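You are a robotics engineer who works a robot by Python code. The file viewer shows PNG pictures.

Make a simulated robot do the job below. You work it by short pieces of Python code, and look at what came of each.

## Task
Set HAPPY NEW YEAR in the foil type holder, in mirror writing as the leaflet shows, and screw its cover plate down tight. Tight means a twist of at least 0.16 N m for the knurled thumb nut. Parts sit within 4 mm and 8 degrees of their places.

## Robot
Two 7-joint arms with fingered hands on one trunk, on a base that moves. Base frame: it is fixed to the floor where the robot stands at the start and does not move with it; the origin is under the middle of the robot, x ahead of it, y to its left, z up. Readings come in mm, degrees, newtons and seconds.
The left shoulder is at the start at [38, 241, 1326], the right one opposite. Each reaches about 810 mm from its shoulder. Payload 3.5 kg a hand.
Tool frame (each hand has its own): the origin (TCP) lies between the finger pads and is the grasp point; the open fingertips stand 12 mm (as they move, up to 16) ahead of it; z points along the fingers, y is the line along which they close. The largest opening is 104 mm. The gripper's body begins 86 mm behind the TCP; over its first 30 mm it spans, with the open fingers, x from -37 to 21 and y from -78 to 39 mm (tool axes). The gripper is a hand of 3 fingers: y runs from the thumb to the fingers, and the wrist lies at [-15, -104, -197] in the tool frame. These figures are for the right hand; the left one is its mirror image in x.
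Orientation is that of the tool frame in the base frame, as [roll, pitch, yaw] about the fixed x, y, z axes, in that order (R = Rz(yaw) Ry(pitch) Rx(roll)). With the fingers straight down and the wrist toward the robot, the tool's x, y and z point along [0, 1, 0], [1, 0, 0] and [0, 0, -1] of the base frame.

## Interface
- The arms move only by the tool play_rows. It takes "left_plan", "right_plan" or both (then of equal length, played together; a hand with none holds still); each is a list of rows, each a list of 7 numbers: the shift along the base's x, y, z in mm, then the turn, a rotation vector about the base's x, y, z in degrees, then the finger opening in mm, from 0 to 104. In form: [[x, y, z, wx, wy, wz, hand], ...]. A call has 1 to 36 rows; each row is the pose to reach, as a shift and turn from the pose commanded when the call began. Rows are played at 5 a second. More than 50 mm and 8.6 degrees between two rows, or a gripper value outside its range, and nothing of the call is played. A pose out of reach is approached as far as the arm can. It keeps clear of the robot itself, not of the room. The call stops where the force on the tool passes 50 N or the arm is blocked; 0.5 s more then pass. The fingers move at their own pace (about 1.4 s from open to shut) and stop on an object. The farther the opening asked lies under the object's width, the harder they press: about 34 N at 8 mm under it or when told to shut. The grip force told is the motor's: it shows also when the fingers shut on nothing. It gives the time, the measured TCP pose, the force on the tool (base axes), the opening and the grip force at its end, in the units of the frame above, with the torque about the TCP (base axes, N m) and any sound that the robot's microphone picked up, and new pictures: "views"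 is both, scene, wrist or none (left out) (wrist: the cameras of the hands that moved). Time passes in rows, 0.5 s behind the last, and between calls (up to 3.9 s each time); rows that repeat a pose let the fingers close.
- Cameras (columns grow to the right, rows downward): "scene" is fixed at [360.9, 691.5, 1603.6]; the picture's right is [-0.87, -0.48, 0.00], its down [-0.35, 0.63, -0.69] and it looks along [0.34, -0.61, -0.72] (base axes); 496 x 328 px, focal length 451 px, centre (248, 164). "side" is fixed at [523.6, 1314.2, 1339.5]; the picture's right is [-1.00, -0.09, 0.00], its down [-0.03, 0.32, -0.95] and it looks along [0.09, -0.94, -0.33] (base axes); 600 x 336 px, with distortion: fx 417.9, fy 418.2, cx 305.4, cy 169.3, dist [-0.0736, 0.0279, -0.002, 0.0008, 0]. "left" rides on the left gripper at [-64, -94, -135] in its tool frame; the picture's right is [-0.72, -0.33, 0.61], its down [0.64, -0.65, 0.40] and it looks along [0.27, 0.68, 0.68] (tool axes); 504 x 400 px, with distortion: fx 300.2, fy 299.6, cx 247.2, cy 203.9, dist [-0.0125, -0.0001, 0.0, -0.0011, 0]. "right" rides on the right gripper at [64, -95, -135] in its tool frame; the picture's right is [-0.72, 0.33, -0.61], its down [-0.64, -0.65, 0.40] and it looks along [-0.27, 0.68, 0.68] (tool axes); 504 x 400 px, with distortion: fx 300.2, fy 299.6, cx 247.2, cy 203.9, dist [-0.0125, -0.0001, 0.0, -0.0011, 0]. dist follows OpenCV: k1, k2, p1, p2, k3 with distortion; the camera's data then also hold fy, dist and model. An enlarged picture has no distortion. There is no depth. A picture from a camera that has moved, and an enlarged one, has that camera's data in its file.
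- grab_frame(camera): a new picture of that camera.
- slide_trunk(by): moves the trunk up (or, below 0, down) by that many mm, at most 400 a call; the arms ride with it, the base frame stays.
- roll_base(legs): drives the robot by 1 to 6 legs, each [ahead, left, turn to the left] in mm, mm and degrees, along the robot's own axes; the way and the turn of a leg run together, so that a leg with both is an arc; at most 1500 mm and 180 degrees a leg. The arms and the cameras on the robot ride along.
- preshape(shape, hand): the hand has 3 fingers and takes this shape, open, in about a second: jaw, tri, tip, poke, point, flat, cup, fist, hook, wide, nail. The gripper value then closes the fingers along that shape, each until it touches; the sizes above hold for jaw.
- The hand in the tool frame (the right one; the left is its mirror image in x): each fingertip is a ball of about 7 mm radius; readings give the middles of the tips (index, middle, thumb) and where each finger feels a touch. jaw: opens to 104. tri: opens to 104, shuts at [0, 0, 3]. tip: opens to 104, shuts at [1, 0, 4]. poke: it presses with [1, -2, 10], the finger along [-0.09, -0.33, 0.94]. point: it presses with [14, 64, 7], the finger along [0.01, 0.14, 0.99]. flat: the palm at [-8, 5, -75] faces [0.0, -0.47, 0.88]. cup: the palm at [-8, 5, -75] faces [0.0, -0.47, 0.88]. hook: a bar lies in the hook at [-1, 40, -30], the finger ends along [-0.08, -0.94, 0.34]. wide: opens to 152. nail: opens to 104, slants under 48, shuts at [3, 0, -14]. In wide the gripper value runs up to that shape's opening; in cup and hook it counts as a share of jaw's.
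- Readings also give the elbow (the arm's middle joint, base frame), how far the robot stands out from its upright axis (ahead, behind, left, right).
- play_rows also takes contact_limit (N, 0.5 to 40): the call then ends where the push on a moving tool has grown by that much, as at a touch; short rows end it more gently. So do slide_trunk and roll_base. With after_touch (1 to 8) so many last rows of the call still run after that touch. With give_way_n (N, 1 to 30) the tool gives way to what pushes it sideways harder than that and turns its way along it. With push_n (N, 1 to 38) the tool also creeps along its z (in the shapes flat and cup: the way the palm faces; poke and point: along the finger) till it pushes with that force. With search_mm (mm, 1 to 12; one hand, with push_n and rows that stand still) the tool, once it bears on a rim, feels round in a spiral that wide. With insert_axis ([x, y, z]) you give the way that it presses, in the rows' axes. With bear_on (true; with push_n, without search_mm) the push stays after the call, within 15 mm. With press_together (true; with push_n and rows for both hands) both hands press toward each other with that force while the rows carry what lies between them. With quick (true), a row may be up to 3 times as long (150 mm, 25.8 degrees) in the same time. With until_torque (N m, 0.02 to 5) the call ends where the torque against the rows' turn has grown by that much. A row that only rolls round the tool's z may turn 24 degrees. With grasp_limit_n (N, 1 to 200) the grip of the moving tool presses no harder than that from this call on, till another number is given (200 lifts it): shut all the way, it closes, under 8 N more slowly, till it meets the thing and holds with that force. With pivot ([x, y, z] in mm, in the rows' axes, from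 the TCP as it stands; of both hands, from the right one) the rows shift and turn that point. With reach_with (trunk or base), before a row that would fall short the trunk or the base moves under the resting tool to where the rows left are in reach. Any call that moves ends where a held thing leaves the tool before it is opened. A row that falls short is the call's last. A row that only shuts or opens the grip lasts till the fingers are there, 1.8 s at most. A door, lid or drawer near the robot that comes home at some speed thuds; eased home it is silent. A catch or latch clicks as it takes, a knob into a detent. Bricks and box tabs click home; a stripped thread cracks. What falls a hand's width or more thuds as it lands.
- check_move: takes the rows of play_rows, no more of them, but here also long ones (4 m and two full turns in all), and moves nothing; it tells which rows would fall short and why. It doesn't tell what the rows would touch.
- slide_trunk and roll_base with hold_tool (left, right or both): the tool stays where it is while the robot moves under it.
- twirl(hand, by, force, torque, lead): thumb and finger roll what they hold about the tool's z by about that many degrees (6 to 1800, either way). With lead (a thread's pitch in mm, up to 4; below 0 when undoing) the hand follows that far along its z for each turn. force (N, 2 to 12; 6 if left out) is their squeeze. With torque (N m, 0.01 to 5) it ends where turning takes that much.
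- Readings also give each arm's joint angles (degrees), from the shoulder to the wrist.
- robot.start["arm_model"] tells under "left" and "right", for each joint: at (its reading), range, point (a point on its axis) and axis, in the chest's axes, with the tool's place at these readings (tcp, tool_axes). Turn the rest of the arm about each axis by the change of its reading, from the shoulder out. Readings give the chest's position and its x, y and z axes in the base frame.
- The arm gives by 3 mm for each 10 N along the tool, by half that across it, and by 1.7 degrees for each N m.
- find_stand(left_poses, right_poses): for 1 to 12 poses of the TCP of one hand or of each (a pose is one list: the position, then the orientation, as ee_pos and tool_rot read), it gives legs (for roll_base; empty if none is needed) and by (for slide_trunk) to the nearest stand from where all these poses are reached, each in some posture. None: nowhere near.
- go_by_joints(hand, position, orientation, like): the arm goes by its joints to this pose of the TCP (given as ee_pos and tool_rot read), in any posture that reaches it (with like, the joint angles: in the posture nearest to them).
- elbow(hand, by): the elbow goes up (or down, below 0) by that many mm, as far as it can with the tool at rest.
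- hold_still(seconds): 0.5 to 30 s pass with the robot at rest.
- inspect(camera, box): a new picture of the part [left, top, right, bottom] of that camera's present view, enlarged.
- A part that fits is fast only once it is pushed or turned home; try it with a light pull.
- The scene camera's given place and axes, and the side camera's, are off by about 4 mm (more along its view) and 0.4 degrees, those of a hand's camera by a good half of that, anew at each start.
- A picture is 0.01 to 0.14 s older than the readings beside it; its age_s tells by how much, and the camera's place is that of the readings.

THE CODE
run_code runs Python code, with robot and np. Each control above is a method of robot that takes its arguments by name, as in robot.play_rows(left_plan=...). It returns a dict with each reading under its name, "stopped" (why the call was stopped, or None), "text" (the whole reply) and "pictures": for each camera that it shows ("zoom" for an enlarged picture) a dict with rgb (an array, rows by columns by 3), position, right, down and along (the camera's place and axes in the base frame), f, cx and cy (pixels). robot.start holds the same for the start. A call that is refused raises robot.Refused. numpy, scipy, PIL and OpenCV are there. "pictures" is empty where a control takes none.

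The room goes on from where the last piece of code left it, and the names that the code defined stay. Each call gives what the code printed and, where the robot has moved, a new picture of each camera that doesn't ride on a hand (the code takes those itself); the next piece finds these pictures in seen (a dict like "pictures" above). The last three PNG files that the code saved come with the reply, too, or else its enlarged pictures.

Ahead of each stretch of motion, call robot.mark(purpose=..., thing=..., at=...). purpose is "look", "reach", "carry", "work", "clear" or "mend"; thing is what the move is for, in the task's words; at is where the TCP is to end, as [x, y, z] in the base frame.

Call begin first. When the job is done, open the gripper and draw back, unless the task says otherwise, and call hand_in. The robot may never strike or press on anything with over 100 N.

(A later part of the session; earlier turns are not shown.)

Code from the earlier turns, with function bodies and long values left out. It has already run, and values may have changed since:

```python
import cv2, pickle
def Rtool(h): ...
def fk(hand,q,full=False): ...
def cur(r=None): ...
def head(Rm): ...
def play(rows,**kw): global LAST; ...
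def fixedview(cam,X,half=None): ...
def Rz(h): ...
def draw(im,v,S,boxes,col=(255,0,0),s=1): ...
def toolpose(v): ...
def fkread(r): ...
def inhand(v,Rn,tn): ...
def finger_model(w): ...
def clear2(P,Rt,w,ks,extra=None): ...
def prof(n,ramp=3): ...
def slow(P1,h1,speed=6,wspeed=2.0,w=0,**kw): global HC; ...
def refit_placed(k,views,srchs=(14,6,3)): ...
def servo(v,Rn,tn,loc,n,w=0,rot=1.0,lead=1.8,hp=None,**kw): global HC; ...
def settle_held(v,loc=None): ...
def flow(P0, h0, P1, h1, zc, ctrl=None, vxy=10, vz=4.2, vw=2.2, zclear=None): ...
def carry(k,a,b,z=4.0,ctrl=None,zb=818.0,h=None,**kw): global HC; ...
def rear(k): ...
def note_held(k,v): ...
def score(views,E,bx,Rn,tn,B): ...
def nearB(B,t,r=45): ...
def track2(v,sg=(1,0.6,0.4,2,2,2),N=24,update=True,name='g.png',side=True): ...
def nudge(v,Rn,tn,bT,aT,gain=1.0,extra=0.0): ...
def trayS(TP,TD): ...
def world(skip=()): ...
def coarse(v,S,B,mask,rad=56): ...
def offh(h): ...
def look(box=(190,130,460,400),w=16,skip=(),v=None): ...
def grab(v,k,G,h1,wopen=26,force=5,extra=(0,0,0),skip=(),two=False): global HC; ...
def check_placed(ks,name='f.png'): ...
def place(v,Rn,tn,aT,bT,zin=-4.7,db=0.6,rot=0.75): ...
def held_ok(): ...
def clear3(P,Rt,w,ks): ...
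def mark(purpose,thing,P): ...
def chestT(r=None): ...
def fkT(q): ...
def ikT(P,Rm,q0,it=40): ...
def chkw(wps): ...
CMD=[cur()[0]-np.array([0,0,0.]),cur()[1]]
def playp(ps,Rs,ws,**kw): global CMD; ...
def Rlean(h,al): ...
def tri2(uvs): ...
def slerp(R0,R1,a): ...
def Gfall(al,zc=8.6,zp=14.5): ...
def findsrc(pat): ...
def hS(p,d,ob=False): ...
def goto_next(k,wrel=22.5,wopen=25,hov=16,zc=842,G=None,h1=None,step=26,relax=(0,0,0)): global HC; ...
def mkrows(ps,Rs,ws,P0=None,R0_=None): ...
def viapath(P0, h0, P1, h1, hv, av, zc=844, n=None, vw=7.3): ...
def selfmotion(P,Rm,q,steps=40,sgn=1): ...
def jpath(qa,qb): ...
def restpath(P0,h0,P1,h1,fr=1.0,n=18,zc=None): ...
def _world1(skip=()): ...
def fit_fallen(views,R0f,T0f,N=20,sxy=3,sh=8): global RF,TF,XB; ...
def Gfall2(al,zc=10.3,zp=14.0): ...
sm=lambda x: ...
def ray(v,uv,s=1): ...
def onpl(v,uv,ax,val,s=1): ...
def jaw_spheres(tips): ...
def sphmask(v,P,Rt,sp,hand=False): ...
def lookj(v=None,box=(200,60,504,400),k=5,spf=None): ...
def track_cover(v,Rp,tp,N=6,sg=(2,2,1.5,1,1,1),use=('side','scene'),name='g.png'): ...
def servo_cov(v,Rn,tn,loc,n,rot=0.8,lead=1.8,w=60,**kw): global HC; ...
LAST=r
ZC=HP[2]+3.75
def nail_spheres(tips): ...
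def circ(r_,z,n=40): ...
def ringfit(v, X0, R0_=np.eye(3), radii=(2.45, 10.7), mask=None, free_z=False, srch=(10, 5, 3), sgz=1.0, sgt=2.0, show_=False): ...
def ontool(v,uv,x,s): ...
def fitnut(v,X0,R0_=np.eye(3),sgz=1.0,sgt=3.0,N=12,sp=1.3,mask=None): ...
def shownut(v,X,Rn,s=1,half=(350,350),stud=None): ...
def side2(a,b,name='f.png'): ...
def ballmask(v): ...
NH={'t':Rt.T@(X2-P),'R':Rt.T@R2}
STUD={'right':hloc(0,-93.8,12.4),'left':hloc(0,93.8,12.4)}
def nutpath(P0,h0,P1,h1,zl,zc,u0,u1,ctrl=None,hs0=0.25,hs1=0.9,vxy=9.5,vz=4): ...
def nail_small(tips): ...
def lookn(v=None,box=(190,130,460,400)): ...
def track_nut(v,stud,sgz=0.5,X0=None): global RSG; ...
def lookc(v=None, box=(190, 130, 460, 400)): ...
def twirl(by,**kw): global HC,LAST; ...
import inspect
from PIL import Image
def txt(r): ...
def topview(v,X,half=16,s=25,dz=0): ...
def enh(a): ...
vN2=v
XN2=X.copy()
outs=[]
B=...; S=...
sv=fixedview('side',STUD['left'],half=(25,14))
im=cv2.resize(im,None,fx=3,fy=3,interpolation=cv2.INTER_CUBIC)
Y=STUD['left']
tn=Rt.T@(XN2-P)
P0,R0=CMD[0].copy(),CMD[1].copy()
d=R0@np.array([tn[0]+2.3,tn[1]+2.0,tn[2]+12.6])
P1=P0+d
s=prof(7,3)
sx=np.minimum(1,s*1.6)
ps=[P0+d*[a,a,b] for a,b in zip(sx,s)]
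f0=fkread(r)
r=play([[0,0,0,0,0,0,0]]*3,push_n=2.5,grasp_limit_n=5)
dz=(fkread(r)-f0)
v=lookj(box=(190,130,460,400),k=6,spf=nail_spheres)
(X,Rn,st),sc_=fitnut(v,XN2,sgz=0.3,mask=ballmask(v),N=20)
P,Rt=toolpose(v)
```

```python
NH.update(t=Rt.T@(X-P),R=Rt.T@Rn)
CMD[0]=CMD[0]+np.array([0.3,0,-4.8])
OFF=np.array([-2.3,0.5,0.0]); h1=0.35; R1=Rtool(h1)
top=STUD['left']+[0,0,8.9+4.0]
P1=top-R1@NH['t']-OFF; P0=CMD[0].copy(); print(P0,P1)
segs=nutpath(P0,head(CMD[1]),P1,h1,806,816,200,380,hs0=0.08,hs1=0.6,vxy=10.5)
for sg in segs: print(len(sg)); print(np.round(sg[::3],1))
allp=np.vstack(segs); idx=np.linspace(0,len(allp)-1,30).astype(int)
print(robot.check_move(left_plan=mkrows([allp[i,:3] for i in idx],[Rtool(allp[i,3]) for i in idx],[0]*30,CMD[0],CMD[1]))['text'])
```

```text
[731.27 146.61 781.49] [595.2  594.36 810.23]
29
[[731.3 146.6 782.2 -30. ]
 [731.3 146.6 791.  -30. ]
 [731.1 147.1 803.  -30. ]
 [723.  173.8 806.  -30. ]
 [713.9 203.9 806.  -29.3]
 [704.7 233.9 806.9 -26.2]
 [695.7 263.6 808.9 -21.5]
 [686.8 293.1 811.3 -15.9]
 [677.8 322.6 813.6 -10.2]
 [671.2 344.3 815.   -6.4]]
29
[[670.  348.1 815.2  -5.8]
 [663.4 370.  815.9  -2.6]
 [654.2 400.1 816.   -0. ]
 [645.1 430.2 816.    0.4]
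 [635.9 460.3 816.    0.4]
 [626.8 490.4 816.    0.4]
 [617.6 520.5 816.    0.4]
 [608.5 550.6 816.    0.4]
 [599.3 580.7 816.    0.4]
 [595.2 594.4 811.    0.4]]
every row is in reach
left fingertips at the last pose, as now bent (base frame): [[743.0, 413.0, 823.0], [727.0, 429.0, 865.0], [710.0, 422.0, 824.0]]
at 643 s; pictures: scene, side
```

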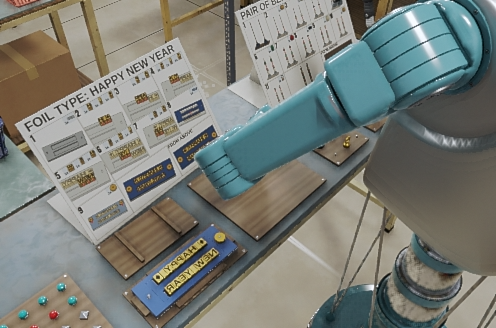

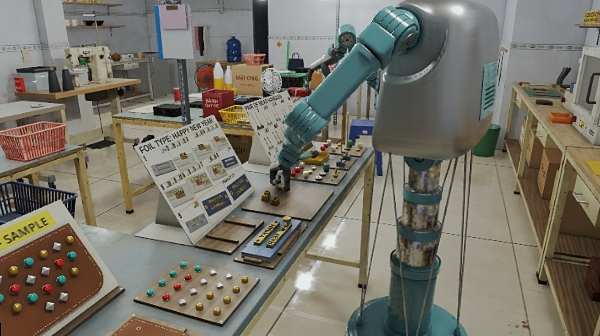

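```python
mark('carry','knurled thumb nut',P1)
for sg in segs:
    r=playp([p[:3] for p in sg],[Rtool(p[3]) for p in sg],[0]*len(sg))
    print(r.get('left_touch'))
    if r['stopped']: break
HC=h1
v=lookc(); X,Rn=track_nut(v,STUD['left'])
```

```text
t 649.3 stop None P [668.58 349.   813.2 ] h -4.70 tilt [-0.09  0.11] F [-0.35  0.53 -0.4 ] w 18.0 gf 5.2
   q [13.4, 64.8, -61.9, 107.5, -1.8, -45.8, 87.3]
[[-1.9, 11.1, -11.5], None, [-2.9, -12.4, -13.5]]
t 655.4 stop None P [592.76 595.65 809.3 ] h 1.70 tilt [-0.1 -0. ] F [-0.96  0.47  0.  ] w 18.5 gf 4.8
   q [-17.6, 85.6, -54.5, 88.5, -63.2, -23.8, 164.9]
[[-2.2, 10.8, -12.9], None, [-3.4, -12.7, -13.6]]
look 1112 0.96 P [591.58 595.52 810.42] h 1.53 P-CMD [-3.63  1.15  0.19]
hand [589.38 591.56 826.43] ([34, 85], 0.02) side ([48, 89], 0.06) tri [589.6  591.68 826.28] miss 0.12 in tool [ -3.92  -2.13 -15.82] tilt [-0.15  0.3 ] | bottom-studtop [-1.57  0.08  3.85] above cover 12.50
at 655 s; pictures: scene, side, f.png
```

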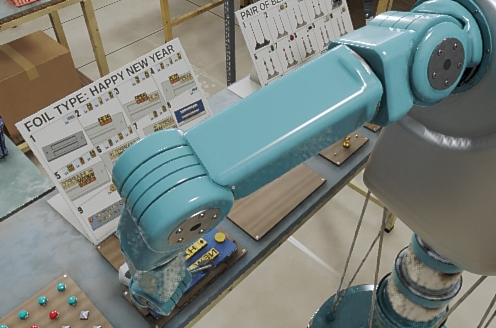

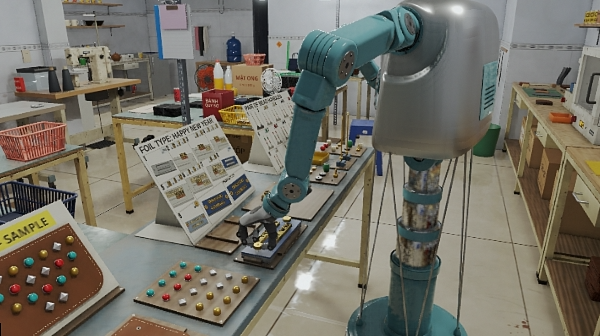

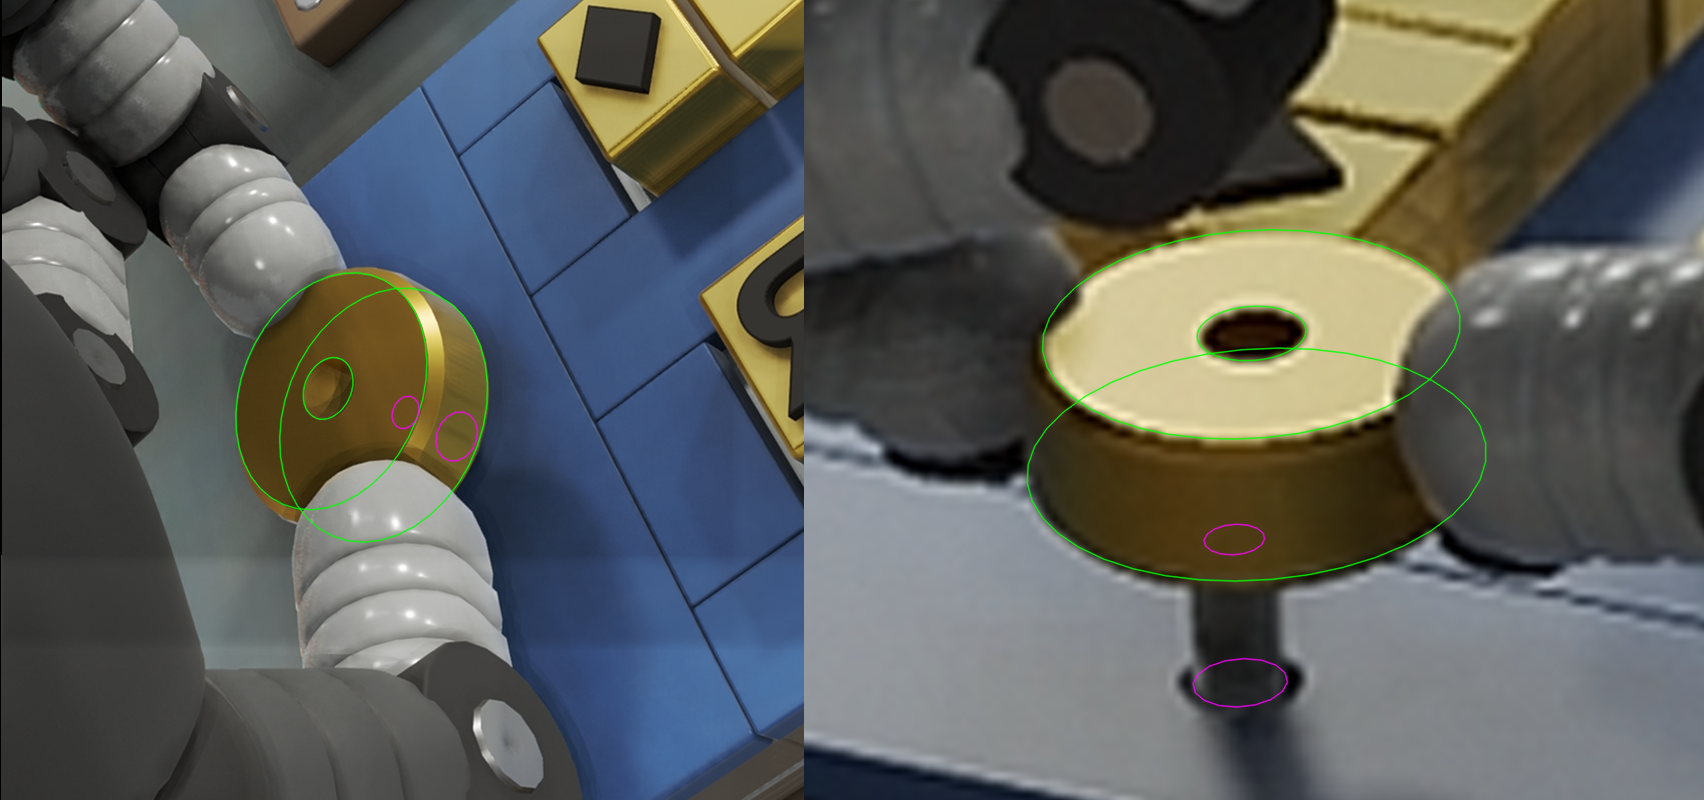

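```python
print([ (j['at'],j['range']) for j in robot.start['arm_model']['left']['joints']] if 'joints' in robot.start['arm_model']['left'] else robot.start['arm_model']['left'].keys())
P0,R0=CMD[0].copy(),CMD[1].copy()
P1=P0+np.array([1.65,-0.05,-3.0])
mark('carry','knurled thumb nut',P1+[0,0,-6])
r=playp([P0+(P1-P0)*[a,a,b] for a,b in [(0.5,0.3),(0.9,0.7),(1,1)]],[R0]*3,[0]*3)
v=lookc(); X,Rn=track_nut(v,STUD['left'])
```

```text
dict_keys(['at', 'range', 'point', 'axis', 'slides', 'tcp', 'tool_axes'])
t 656.2 stop None P [594.8  595.79 807.2 ] h 1.60 tilt [-0.1  0.1] F [-0.29 -0.08 -0.5 ] w 18.5 gf 4.8
   q [-17.3, 85.1, -54.3, 88.0, -63.0, -23.3, 164.2]
look 1113 0.97 P [592.75 595.24 808.08] h 1.51 P-CMD [-4.1   0.92  0.85]
hand [590.67 591.36 823.94] ([28, 85], 0.02) side ([48, 88], 0.03) tri [590.78 591.41 823.88] miss 0.07 in tool [ -3.9   -2.13 -15.75] tilt [-0.06  0.24] | bottom-studtop [-0.41 -0.18  1.44] above cover 10.09
at 656 s; pictures: scene, side, f.png
```

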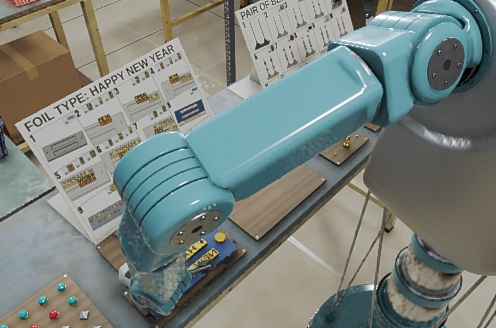

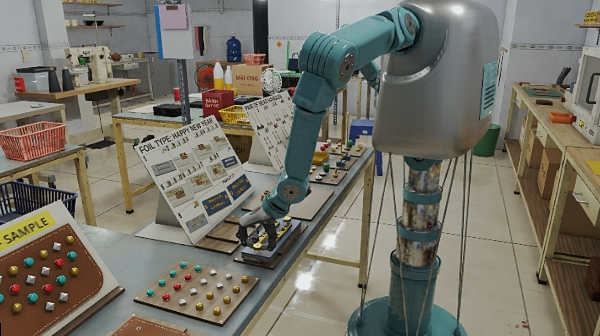

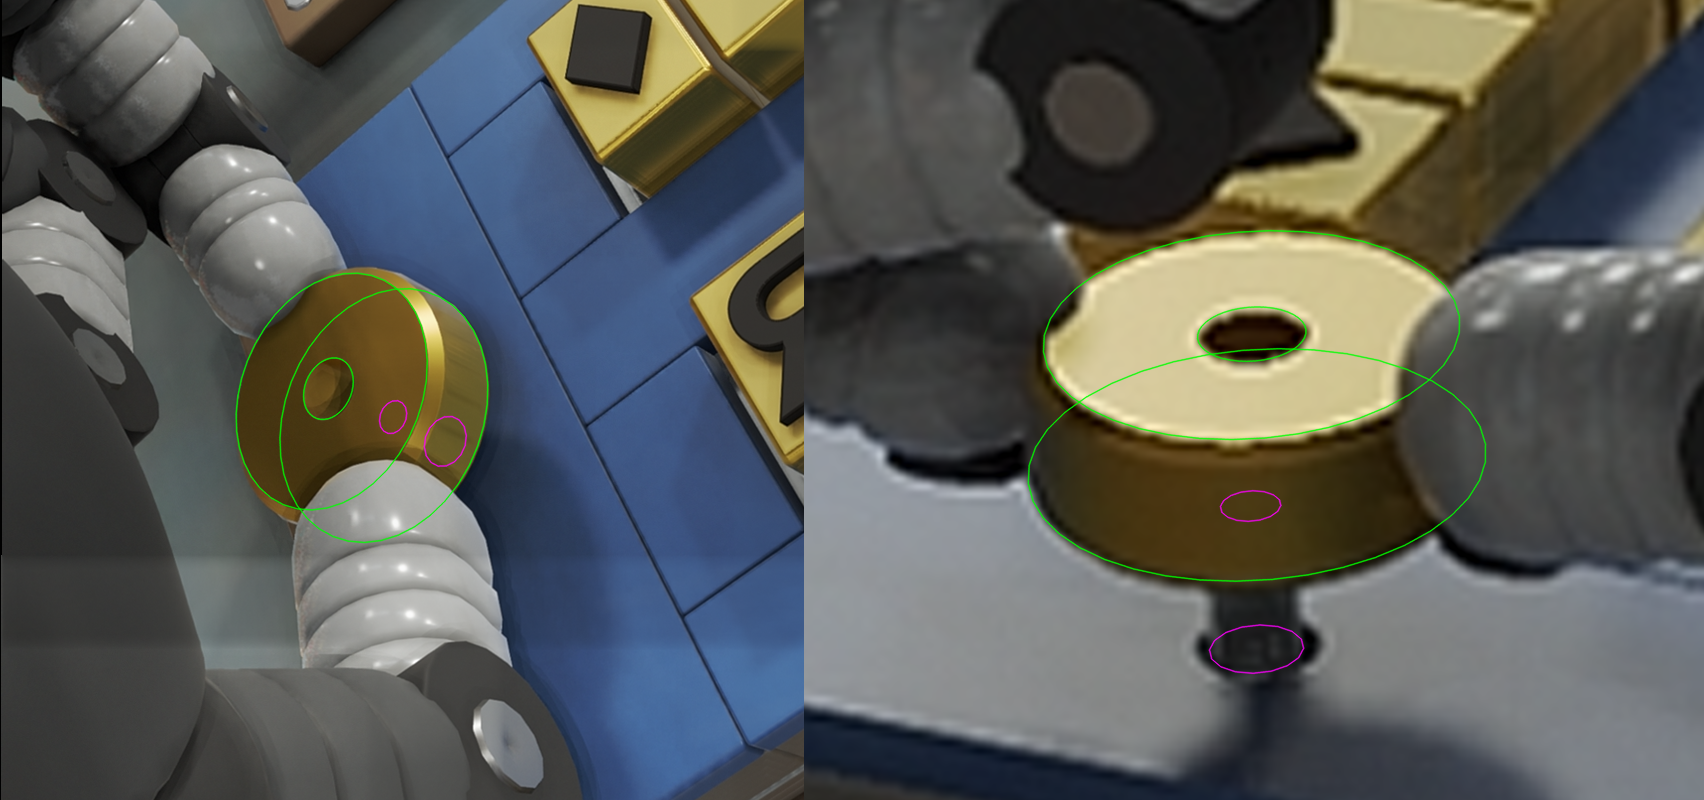

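```python
print(robot.start['arm_model']['left']['range'])
P0,R0=CMD[0].copy(),CMD[1].copy()
ps=[P0+np.array([0.55,0.15,0])*min(1,(i+1)/2)+[0,0,-1.0*(i+1)] for i in range(9)]
mark('carry','knurled thumb nut',ps[-1]+[0,0,2])
r=playp(ps,[R0]*9,[0]*9,contact_limit=2.2); txt(r); print(CMD[0])
v=lookc(); X,Rn=track_nut(v,STUD['left'])
```

```text
[[-66.0, 170.0], [-23.0, 147.0], [-147.0, 147.0], [2.0, 144.0], [-164.0, 164.0], [-115.0, 115.0], [-172.0, 172.0]]
t 658.4 stop stopped in row 8 (left hand): the force on the tool changed by as much as was asked; the commanded pose now lies on the row's line, as far along as the tool got P [593.61 595.99 800.4 ] h 1.70 tilt [-0.1 -0. ] F [-0.54  0.47 -0.6 ] w 18.5 gf 4.9
   q [-16.9, 83.6, -54.0, 86.5, -63.9, -22.6, 164.4]
time: 658.4
left_ee_pos: [729.1, 419.5, 800.4]
left_tool_rot: [-179.9, 0.0, 76.5]
left_contact_force: [-0.4, 0.6, -0.6]
left_ft_torque: [-0.02, 0.0, 0.0]
left_grip_width: 18.5
left_grasp_force: 4.9
left_fingertips: [[-2.9, 15.6, -14.3], [8.5, -3.0, -56.6], [-2.5, -18.0, -15.5]]
left_touch: [[-1.8, 10.8, -11.8], -, [-2.4, -12.0, -14.0]]
left_joint angles: [-16.9, 83.6, -54.0, 86.5, -63.9, -22.6, 164.4]
left joints allow a turn about the tool's z of: [0.0, -210.0]
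stopped in row 8 (left hand): the force on the tool changed by as much as was asked; the commanded pose now lies on the row's line, as far along as the tool got
[597.4  594.46 800.83]
look 1092 0.99 P [593.41 595.21 801.48] h 1.41 P-CMD [-4.    0.74  0.64]
hand [591.42 591.59 817.34] ([20, 84], 0.04) side ([48, 90], 0.02) tri [591.4  591.52 817.57] miss 0.16 in tool [ -3.82  -2.13 -16.05] tilt [0.04 0.68] | bottom-studtop [ 0.19 -0.14 -4.87] above cover 3.78
at 658 s; pictures: scene, side, f.png
```

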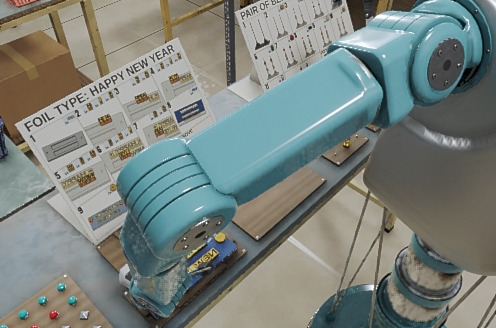

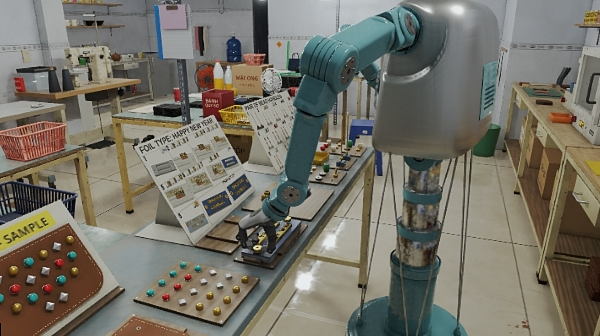

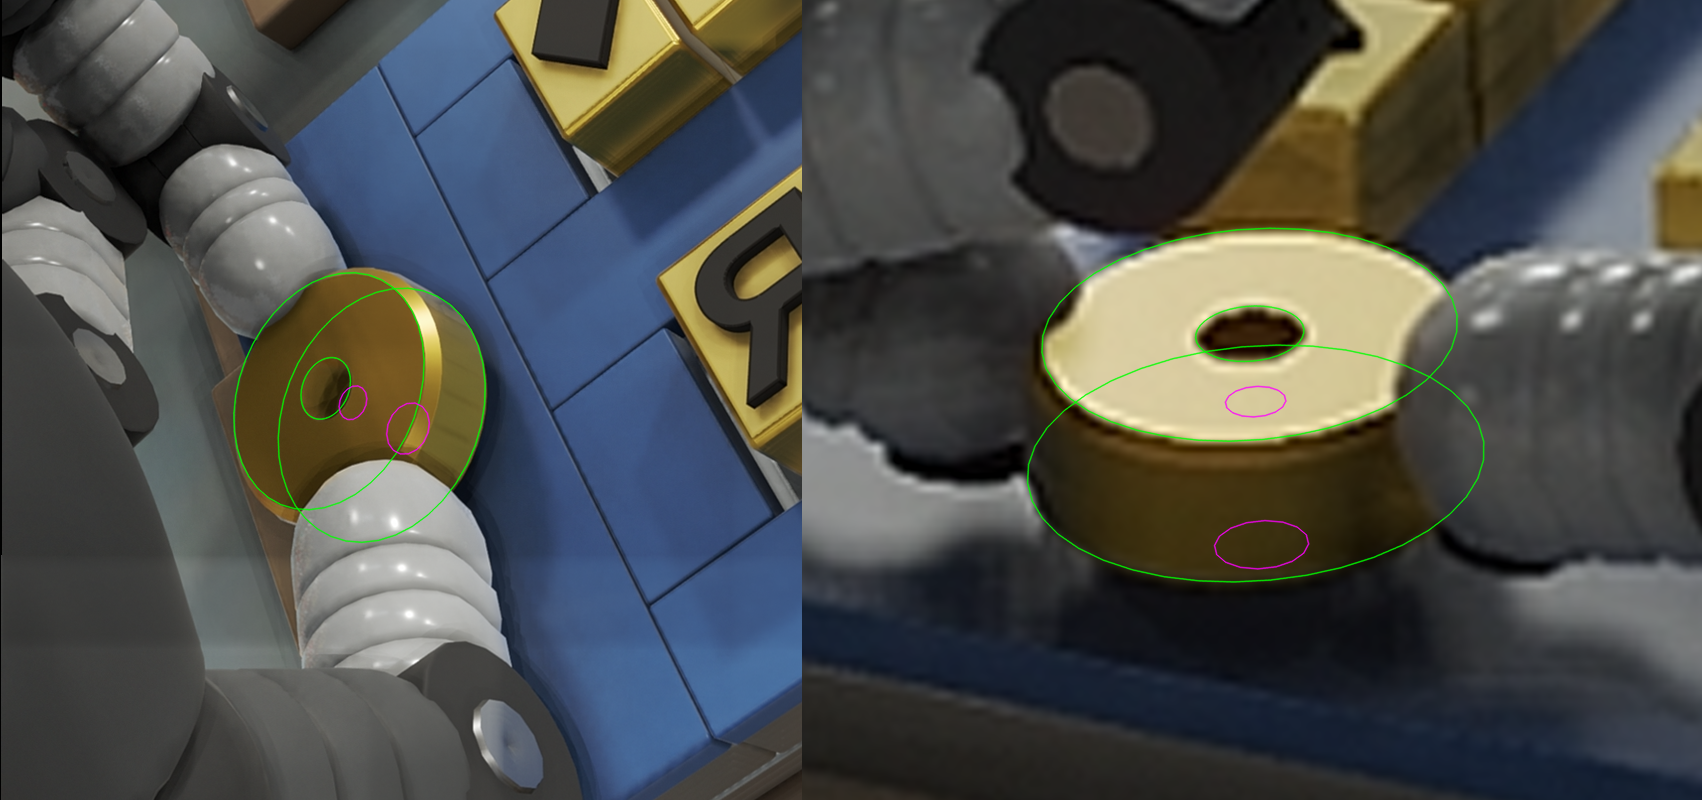

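```python
mark('work','knurled thumb nut',CMD[0]+[0,0,-3])
r=twirl(1400,force=8,lead=1.0)
v=lookc(); X,Rn=track_nut(v,STUD['left'],X0=np.r_[STUD['left'][:2],815.0],sgz=1.0)
```

```text
time: 717.7
left_ee_pos: [729.6, 418.4, 798.2]
left_tool_rot: [-179.9, 0.0, 76.5]
left_contact_force: [0.3, 0.0, 0.3]
left_ft_torque: [-0.02, -0.01, -0.01]
left_grip_width: 25.4
left_grasp_force: 0.1
left_fingertips: [[-9.4, 20.6, -12.4], [9.6, -2.8, -50.1], [2.5, -20.1, -14.9]]
left_joint angles: [-16.7, 83.0, -54.0, 85.9, -64.0, -22.4, 164.1]
fingers rolled: 1013.0
strokes: 30
moved [-0.46  0.45 -2.83] dh 0.0
look 1027 1.03 P [593.51 594.6  798.34] h 1.38 P-CMD [-3.43 -0.32  0.34]
hand [591.6  591.56 813.91] ([36, 104], 0.04) side ([43, 88], 0.03) tri [591.76 591.56 814.06] miss 0.31 in tool [ -3.18  -1.82 -15.68] tilt [-0.17  0.79] | bottom-studtop [ 0.59 -0.11 -8.37] above cover 0.28
at 718 s; pictures: scene, side, f.png
```

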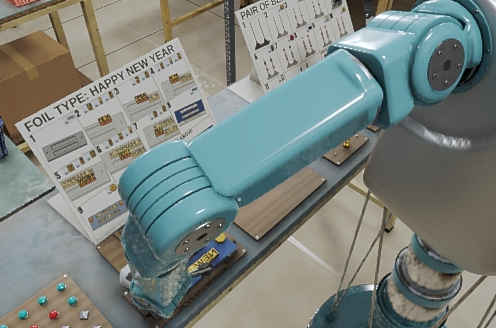

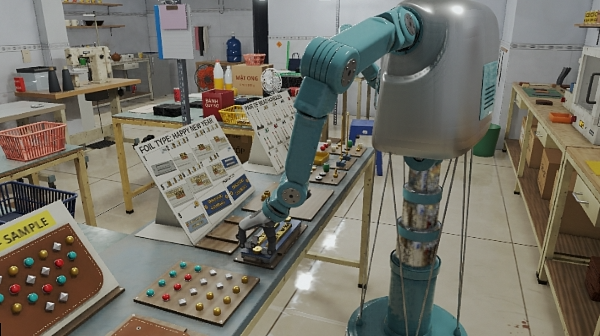

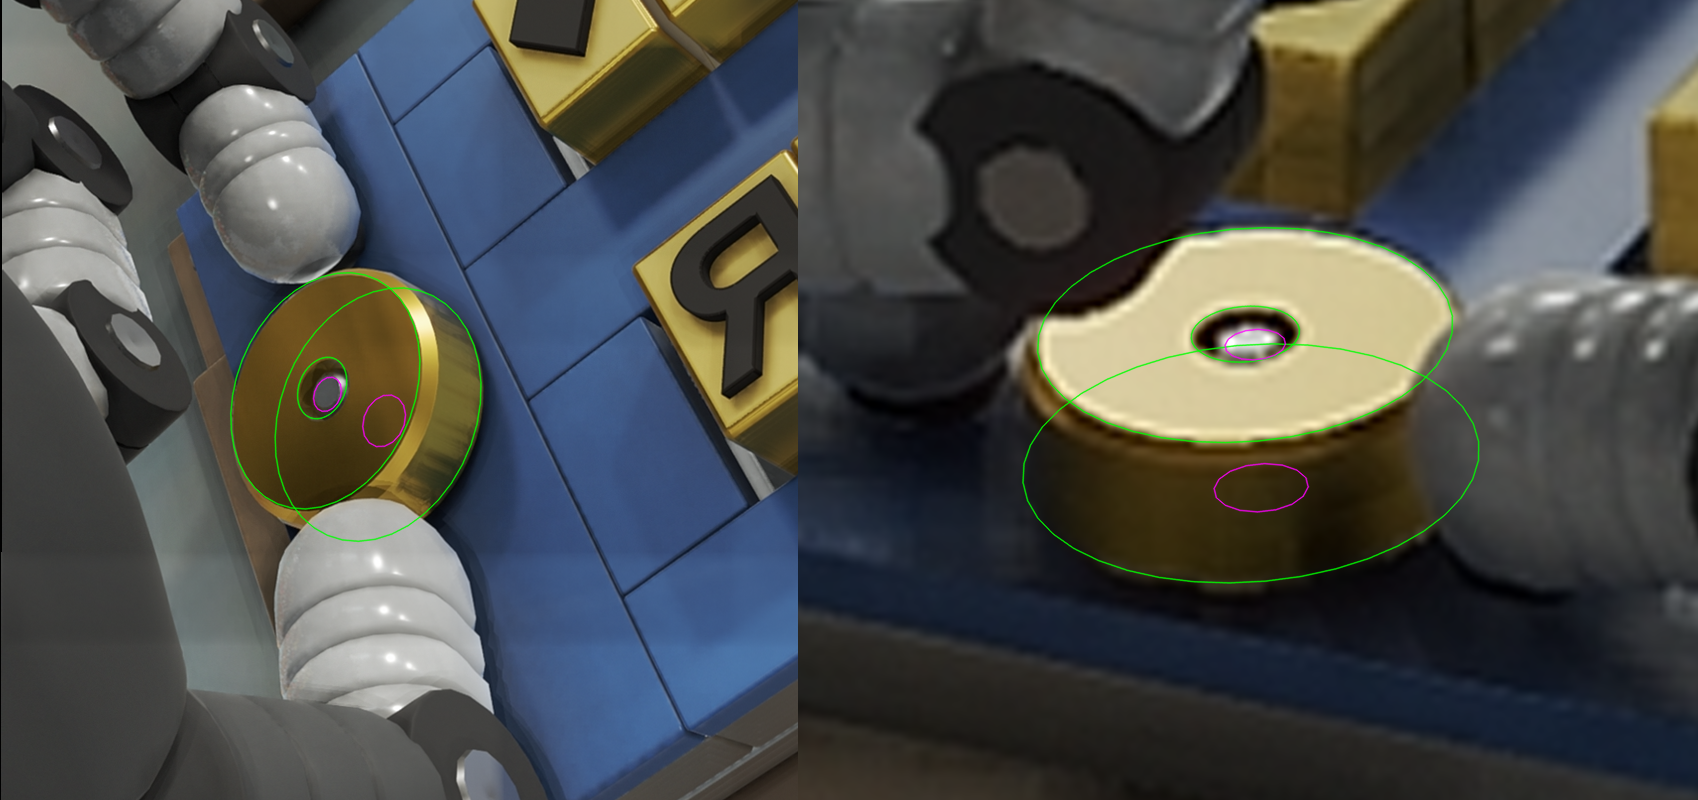

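```python
vprev=v
mark('work','knurled thumb nut',CMD[0])
r=twirl(240,force=10,lead=0.5)
v=lookc(); X,Rn=track_nut(v,STUD['left'],X0=np.r_[STUD['left'][:2],814.0],sgz=1.0)
```

```text
time: 724.7
left_ee_pos: [729.5, 418.4, 798.2]
left_tool_rot: [-179.9, 0.0, 76.5]
left_contact_force: [-0.5, -0.1, -0.4]
left_mean force: [0.35, 0.76, 0.96]
left_ft_torque: [0.04, -0.02, -0.02]
left_grip_width: 24.9
left_grasp_force: 0.1
left_fingertips: [[-8.3, 19.9, -13.3], [9.4, -3.4, -48.8], [2.9, -19.1, -14.8]]
left_joint angles: [-16.7, 83.0, -54.0, 85.9, -64.0, -22.4, 164.1]
fingers rolled: 65.0
strokes: 2
stopped: it turns too hard, or the strokes slip, at about 0.11 N m
moved [0. 0. 0.] dh 0.0
look 1058 0.98 P [593.38 594.59 798.35] h 1.43 P-CMD [-3.56 -0.33  0.34]
hand [591.59 591.63 813.78] ([33, 101], 0.06) side ([44, 82], 0.02) tri [591.73 591.6  813.99] miss 0.34 in tool [ -3.13  -1.72 -15.61] tilt [-0.13  0.82] | bottom-studtop [ 0.55 -0.08 -8.44] above cover 0.21
at 725 s; pictures: scene, side, f.png
```

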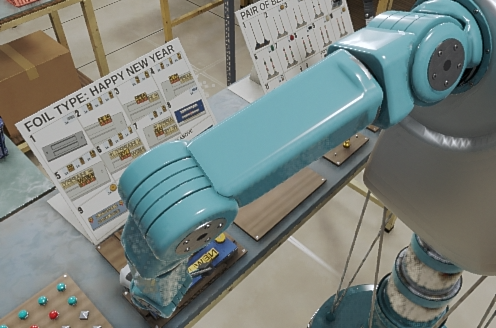

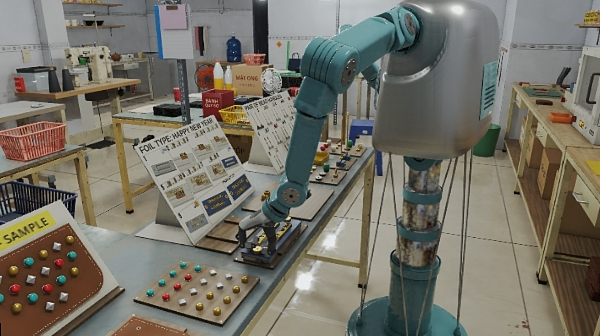

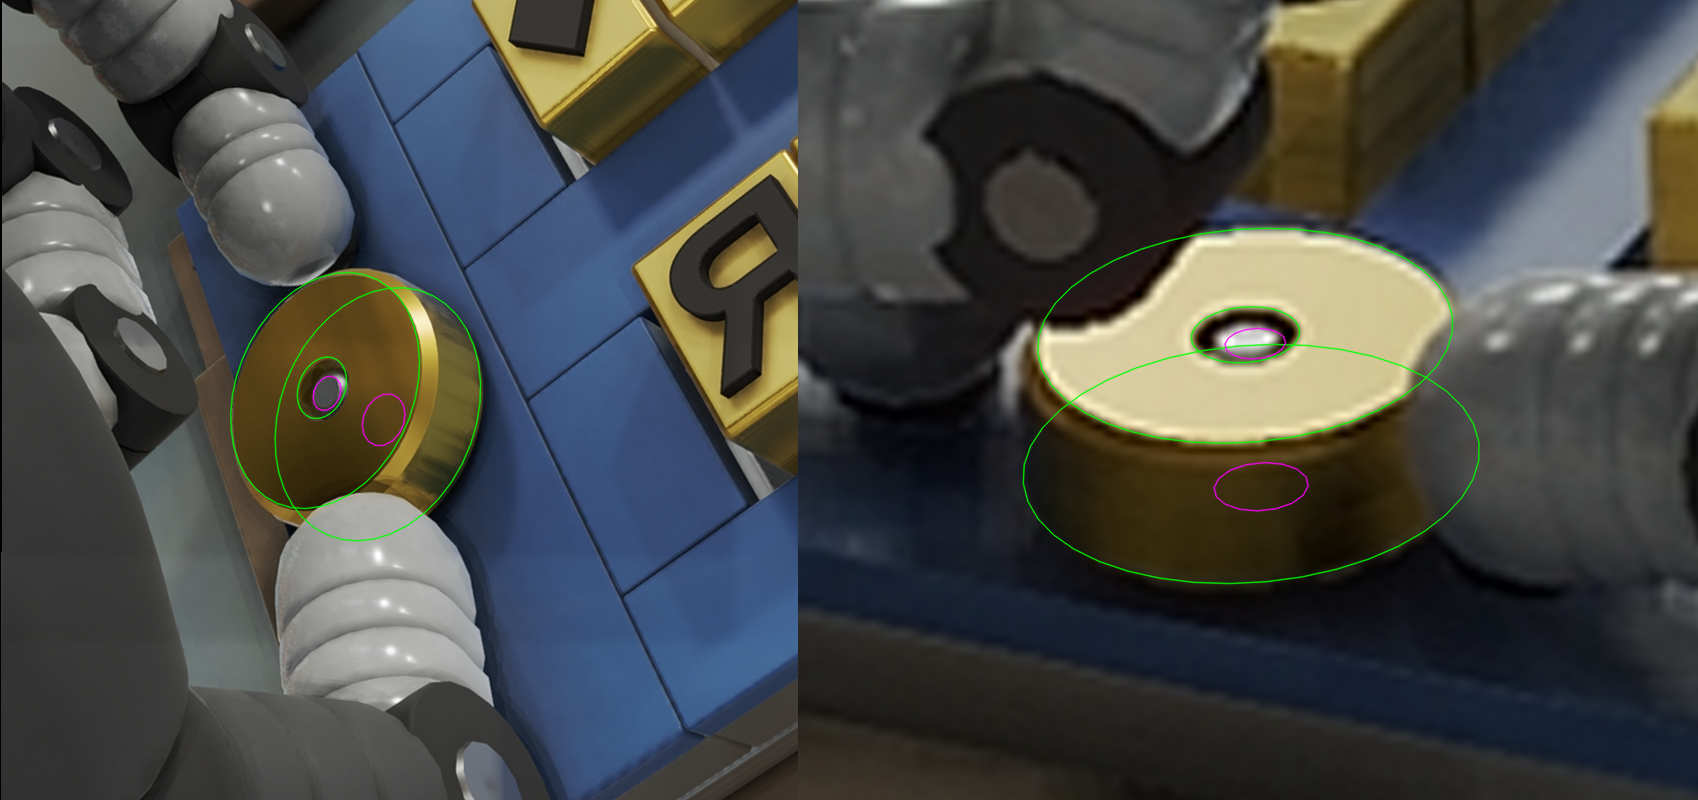

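```python
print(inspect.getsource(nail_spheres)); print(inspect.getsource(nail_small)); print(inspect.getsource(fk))
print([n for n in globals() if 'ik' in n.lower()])
r=robot.grab_frame(camera='left'); Image.fromarray(cv2.resize(r['pictures']['left']['rgb'],None,fx=3,fy=3,interpolation=cv2.INTER_CUBIC)).save('a.png')
sv=fixedview('side',STUD['left']+[-10,0,20],half=(36,22)); Image.fromarray(cv2.resize(sv['rgb'],None,fx=3,fy=3,interpolation=cv2.INTER_CUBIC)).save('b.png')
```

```text
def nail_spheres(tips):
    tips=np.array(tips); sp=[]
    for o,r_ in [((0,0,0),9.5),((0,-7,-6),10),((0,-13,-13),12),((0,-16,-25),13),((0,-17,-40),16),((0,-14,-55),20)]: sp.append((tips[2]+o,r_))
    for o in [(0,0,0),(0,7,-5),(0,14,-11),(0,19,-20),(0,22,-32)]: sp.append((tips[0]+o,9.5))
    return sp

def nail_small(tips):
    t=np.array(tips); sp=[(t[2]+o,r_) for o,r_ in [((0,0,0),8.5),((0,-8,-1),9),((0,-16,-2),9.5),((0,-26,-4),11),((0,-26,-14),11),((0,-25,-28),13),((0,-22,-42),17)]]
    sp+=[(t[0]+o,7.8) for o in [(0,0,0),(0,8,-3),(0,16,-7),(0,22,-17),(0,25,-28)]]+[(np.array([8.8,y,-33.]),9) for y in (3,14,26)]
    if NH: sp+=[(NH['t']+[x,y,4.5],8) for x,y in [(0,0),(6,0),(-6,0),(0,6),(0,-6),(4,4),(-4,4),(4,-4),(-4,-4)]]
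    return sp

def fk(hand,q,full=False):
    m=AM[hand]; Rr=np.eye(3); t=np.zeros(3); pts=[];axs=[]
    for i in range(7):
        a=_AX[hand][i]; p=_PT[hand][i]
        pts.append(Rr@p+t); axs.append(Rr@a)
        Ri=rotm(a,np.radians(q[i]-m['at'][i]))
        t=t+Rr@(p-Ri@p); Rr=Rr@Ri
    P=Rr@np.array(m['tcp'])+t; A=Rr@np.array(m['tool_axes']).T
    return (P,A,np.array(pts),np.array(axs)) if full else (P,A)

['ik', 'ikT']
at 725 s; pictures: a.png, b.png
```

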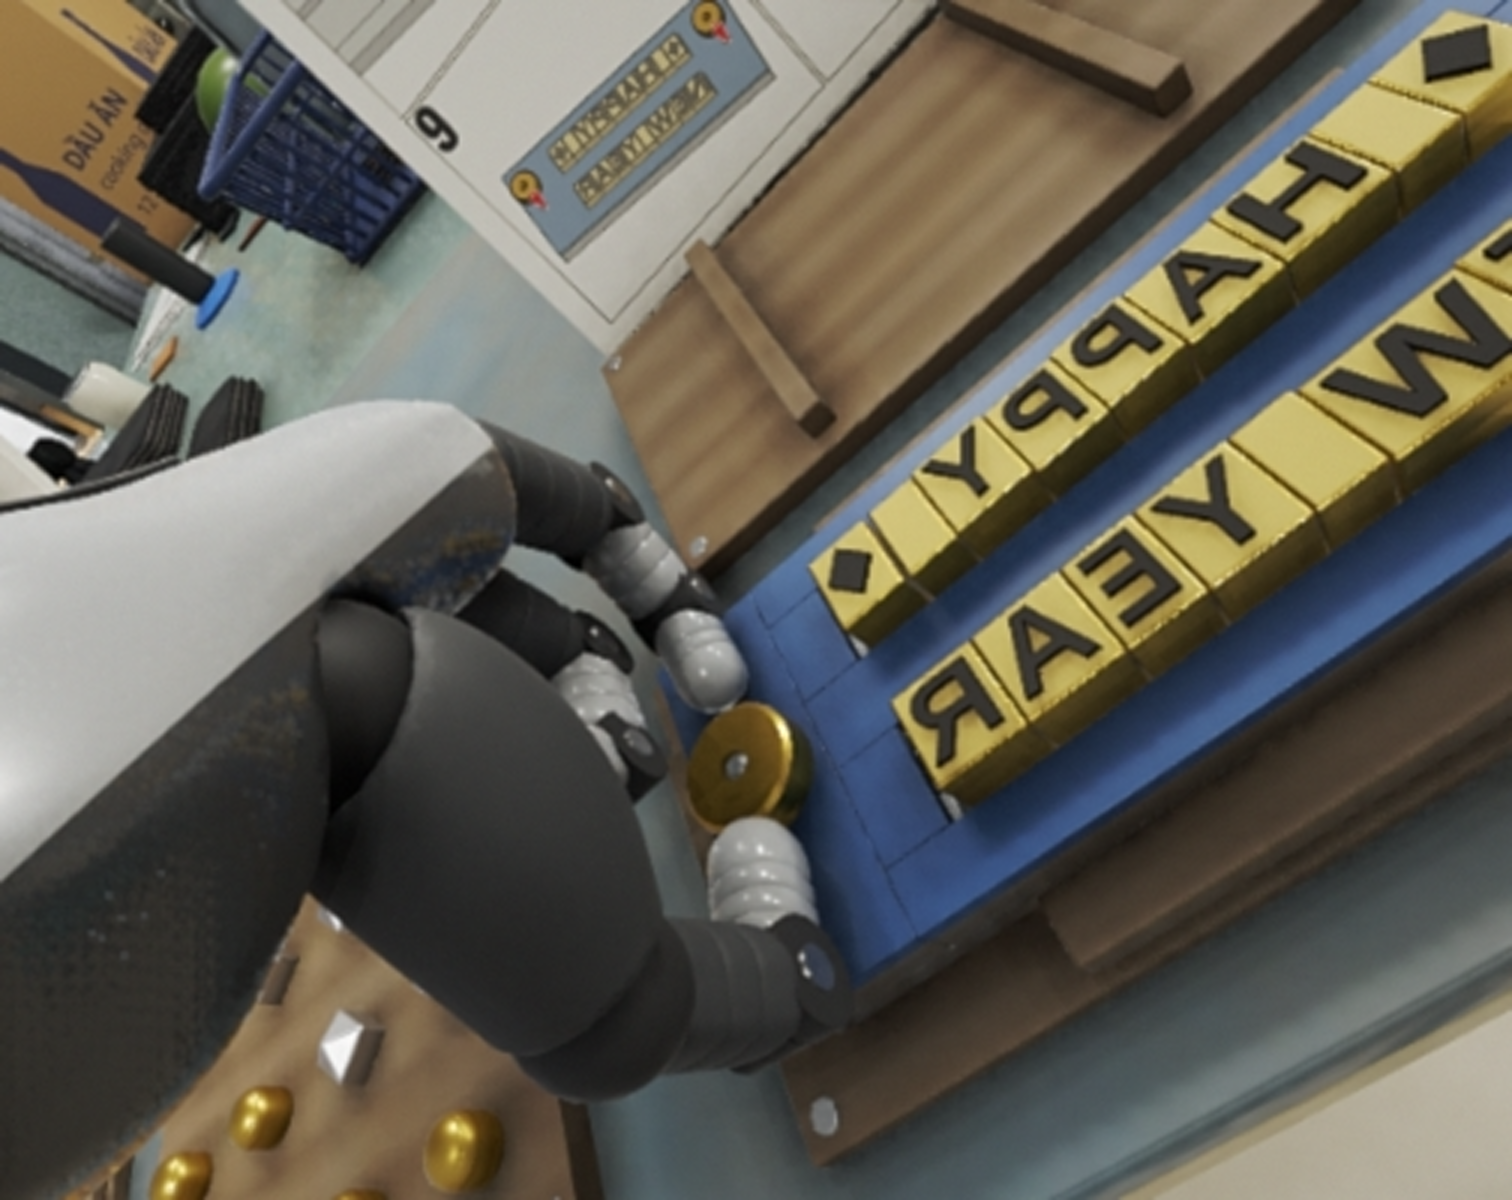

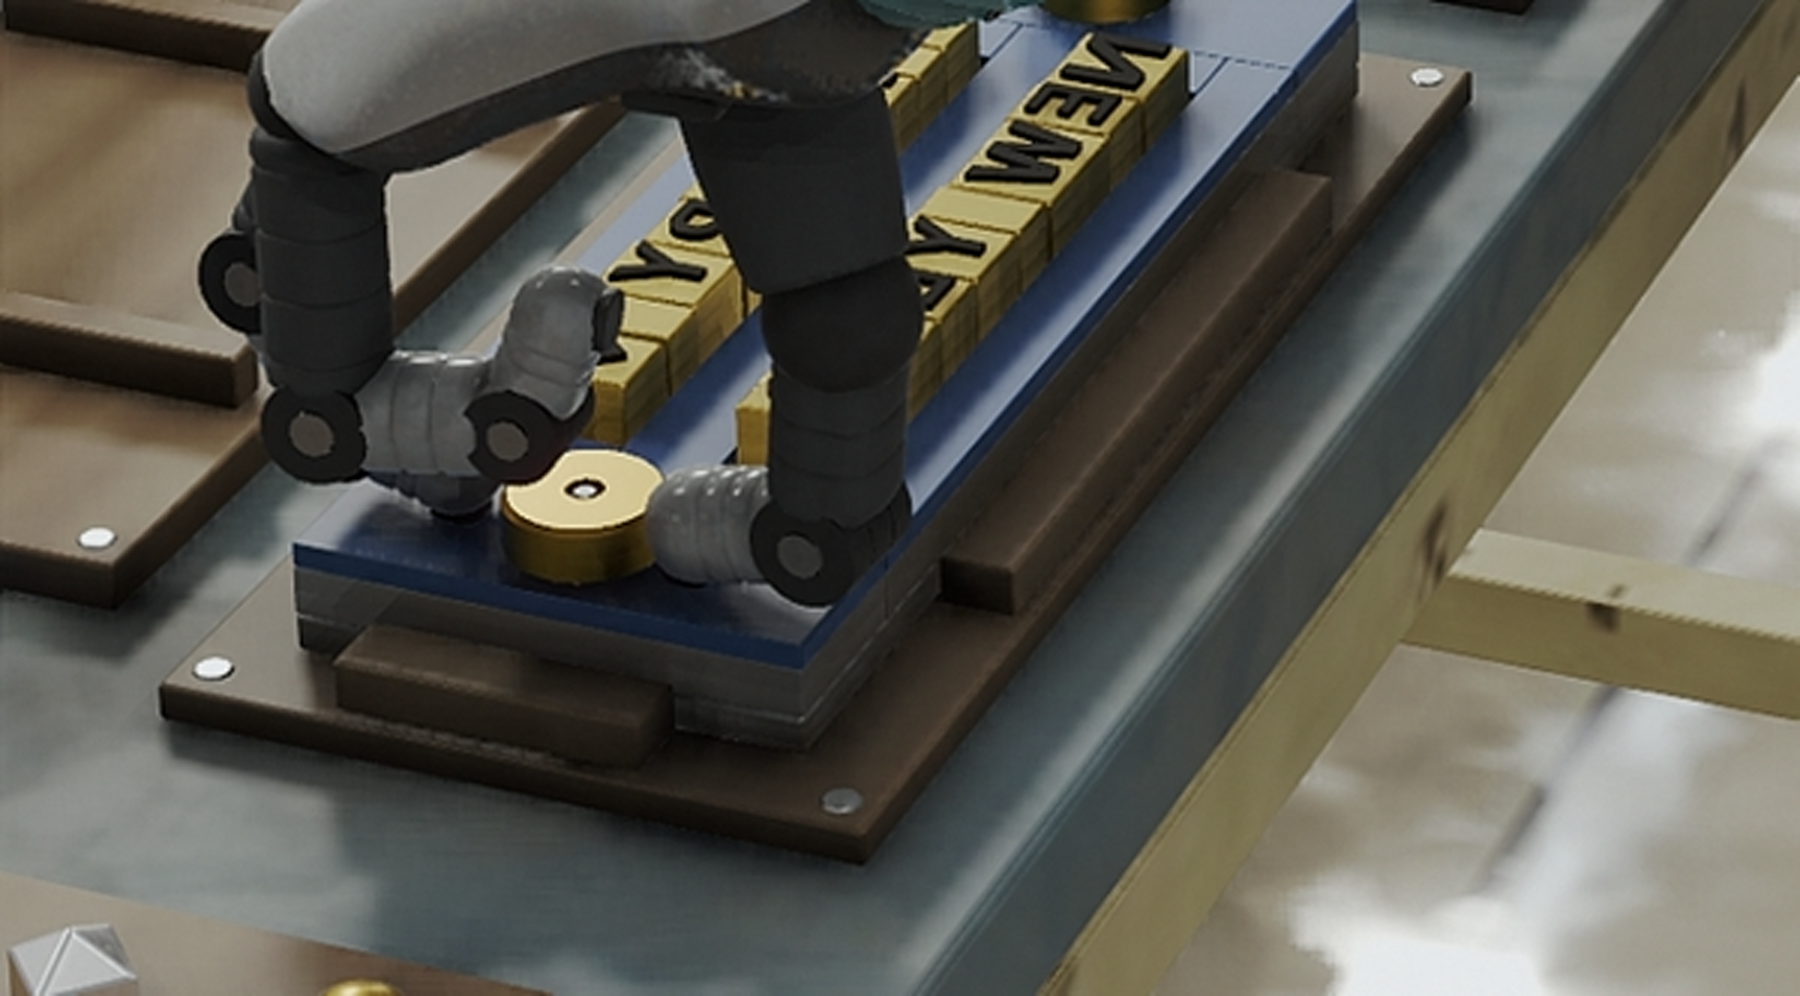

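```python
P0,R0=CMD[0].copy(),CMD[1].copy(); h0=head(R0); print(h0)
piv=P0+R0@np.array([-3.0,-1.2,0])
s=prof(5,2); angs=22.5*s
ps=[piv+Rz(a)@(P0-piv)+[0,0,1.0*min(1,2*x)] for a,x in zip(angs,s)]; Rs=[Rz(a)@R0 for a in angs]; ws=[29]*5
c=robot.check_move(left_plan=mkrows(ps,Rs,ws,P0,R0))['text']; print(c)
if c.startswith('every row'):
    mark('work','knurled thumb nut',ps[-1])
    r=playp(ps,Rs,ws,contact_limit=6); txt(r); HC=head(CMD[1])
    v=lookc(); (X,Rn,st),sc_=fitnut(v,np.array([591.6,591.6,813.9]),sgz=0.05,mask=ballmask(v),N=8,sp=0.6)
    P,Rt=toolpose(v); print(X,st,Rt.T@(X-P))
    Image.fromarray(shownut(v,X,Rn,half=(600,650))).save('a.png')
```

```text
0.349999999999989
every row is in reach
left fingertips at the last pose, as now bent (base frame): [[750.0, 415.0, 812.0], [724.0, 428.0, 848.0], [710.0, 420.0, 814.0]]
t 726.3 stop None P [591.76 595.9  798.2 ] h 24.20 tilt [-0.31 -0.03] F [0.4  0.42 0.1 ] w 28.7 gf 0.0
   q [-13.6, 82.6, -55.5, 93.3, -24.7, -33.3, 144.3]
time: 726.3
left_ee_pos: [727.3, 419.9, 798.2]
left_tool_rot: [-179.7, -0.1, 99.0]
left_contact_force: [0.5, 0.3, 0.1]
left_ft_torque: [0.02, 0.02, 0.0]
left_grip_width: 28.7
left_grasp_force: 0.0
left_fingertips: [[-2.3, 20.8, -14.2], [8.7, -4.4, -46.4], [-1.9, -22.8, -14.7]]
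left_joint angles: [-13.6, 82.6, -55.5, 93.3, -24.7, -33.3, 144.3]
left joints allow a turn about the tool's z of: [20.0, -180.0]
look 1021 1.02 P [592.04 596.48 798.78] h 23.60 P-CMD [-3.66  1.34 -0.22]
[592.08 591.8  813.9 ] ([36, 116], 0.05) [ -4.4   -1.86 -15.09]
at 726 s; pictures: scene, side, a.png
```

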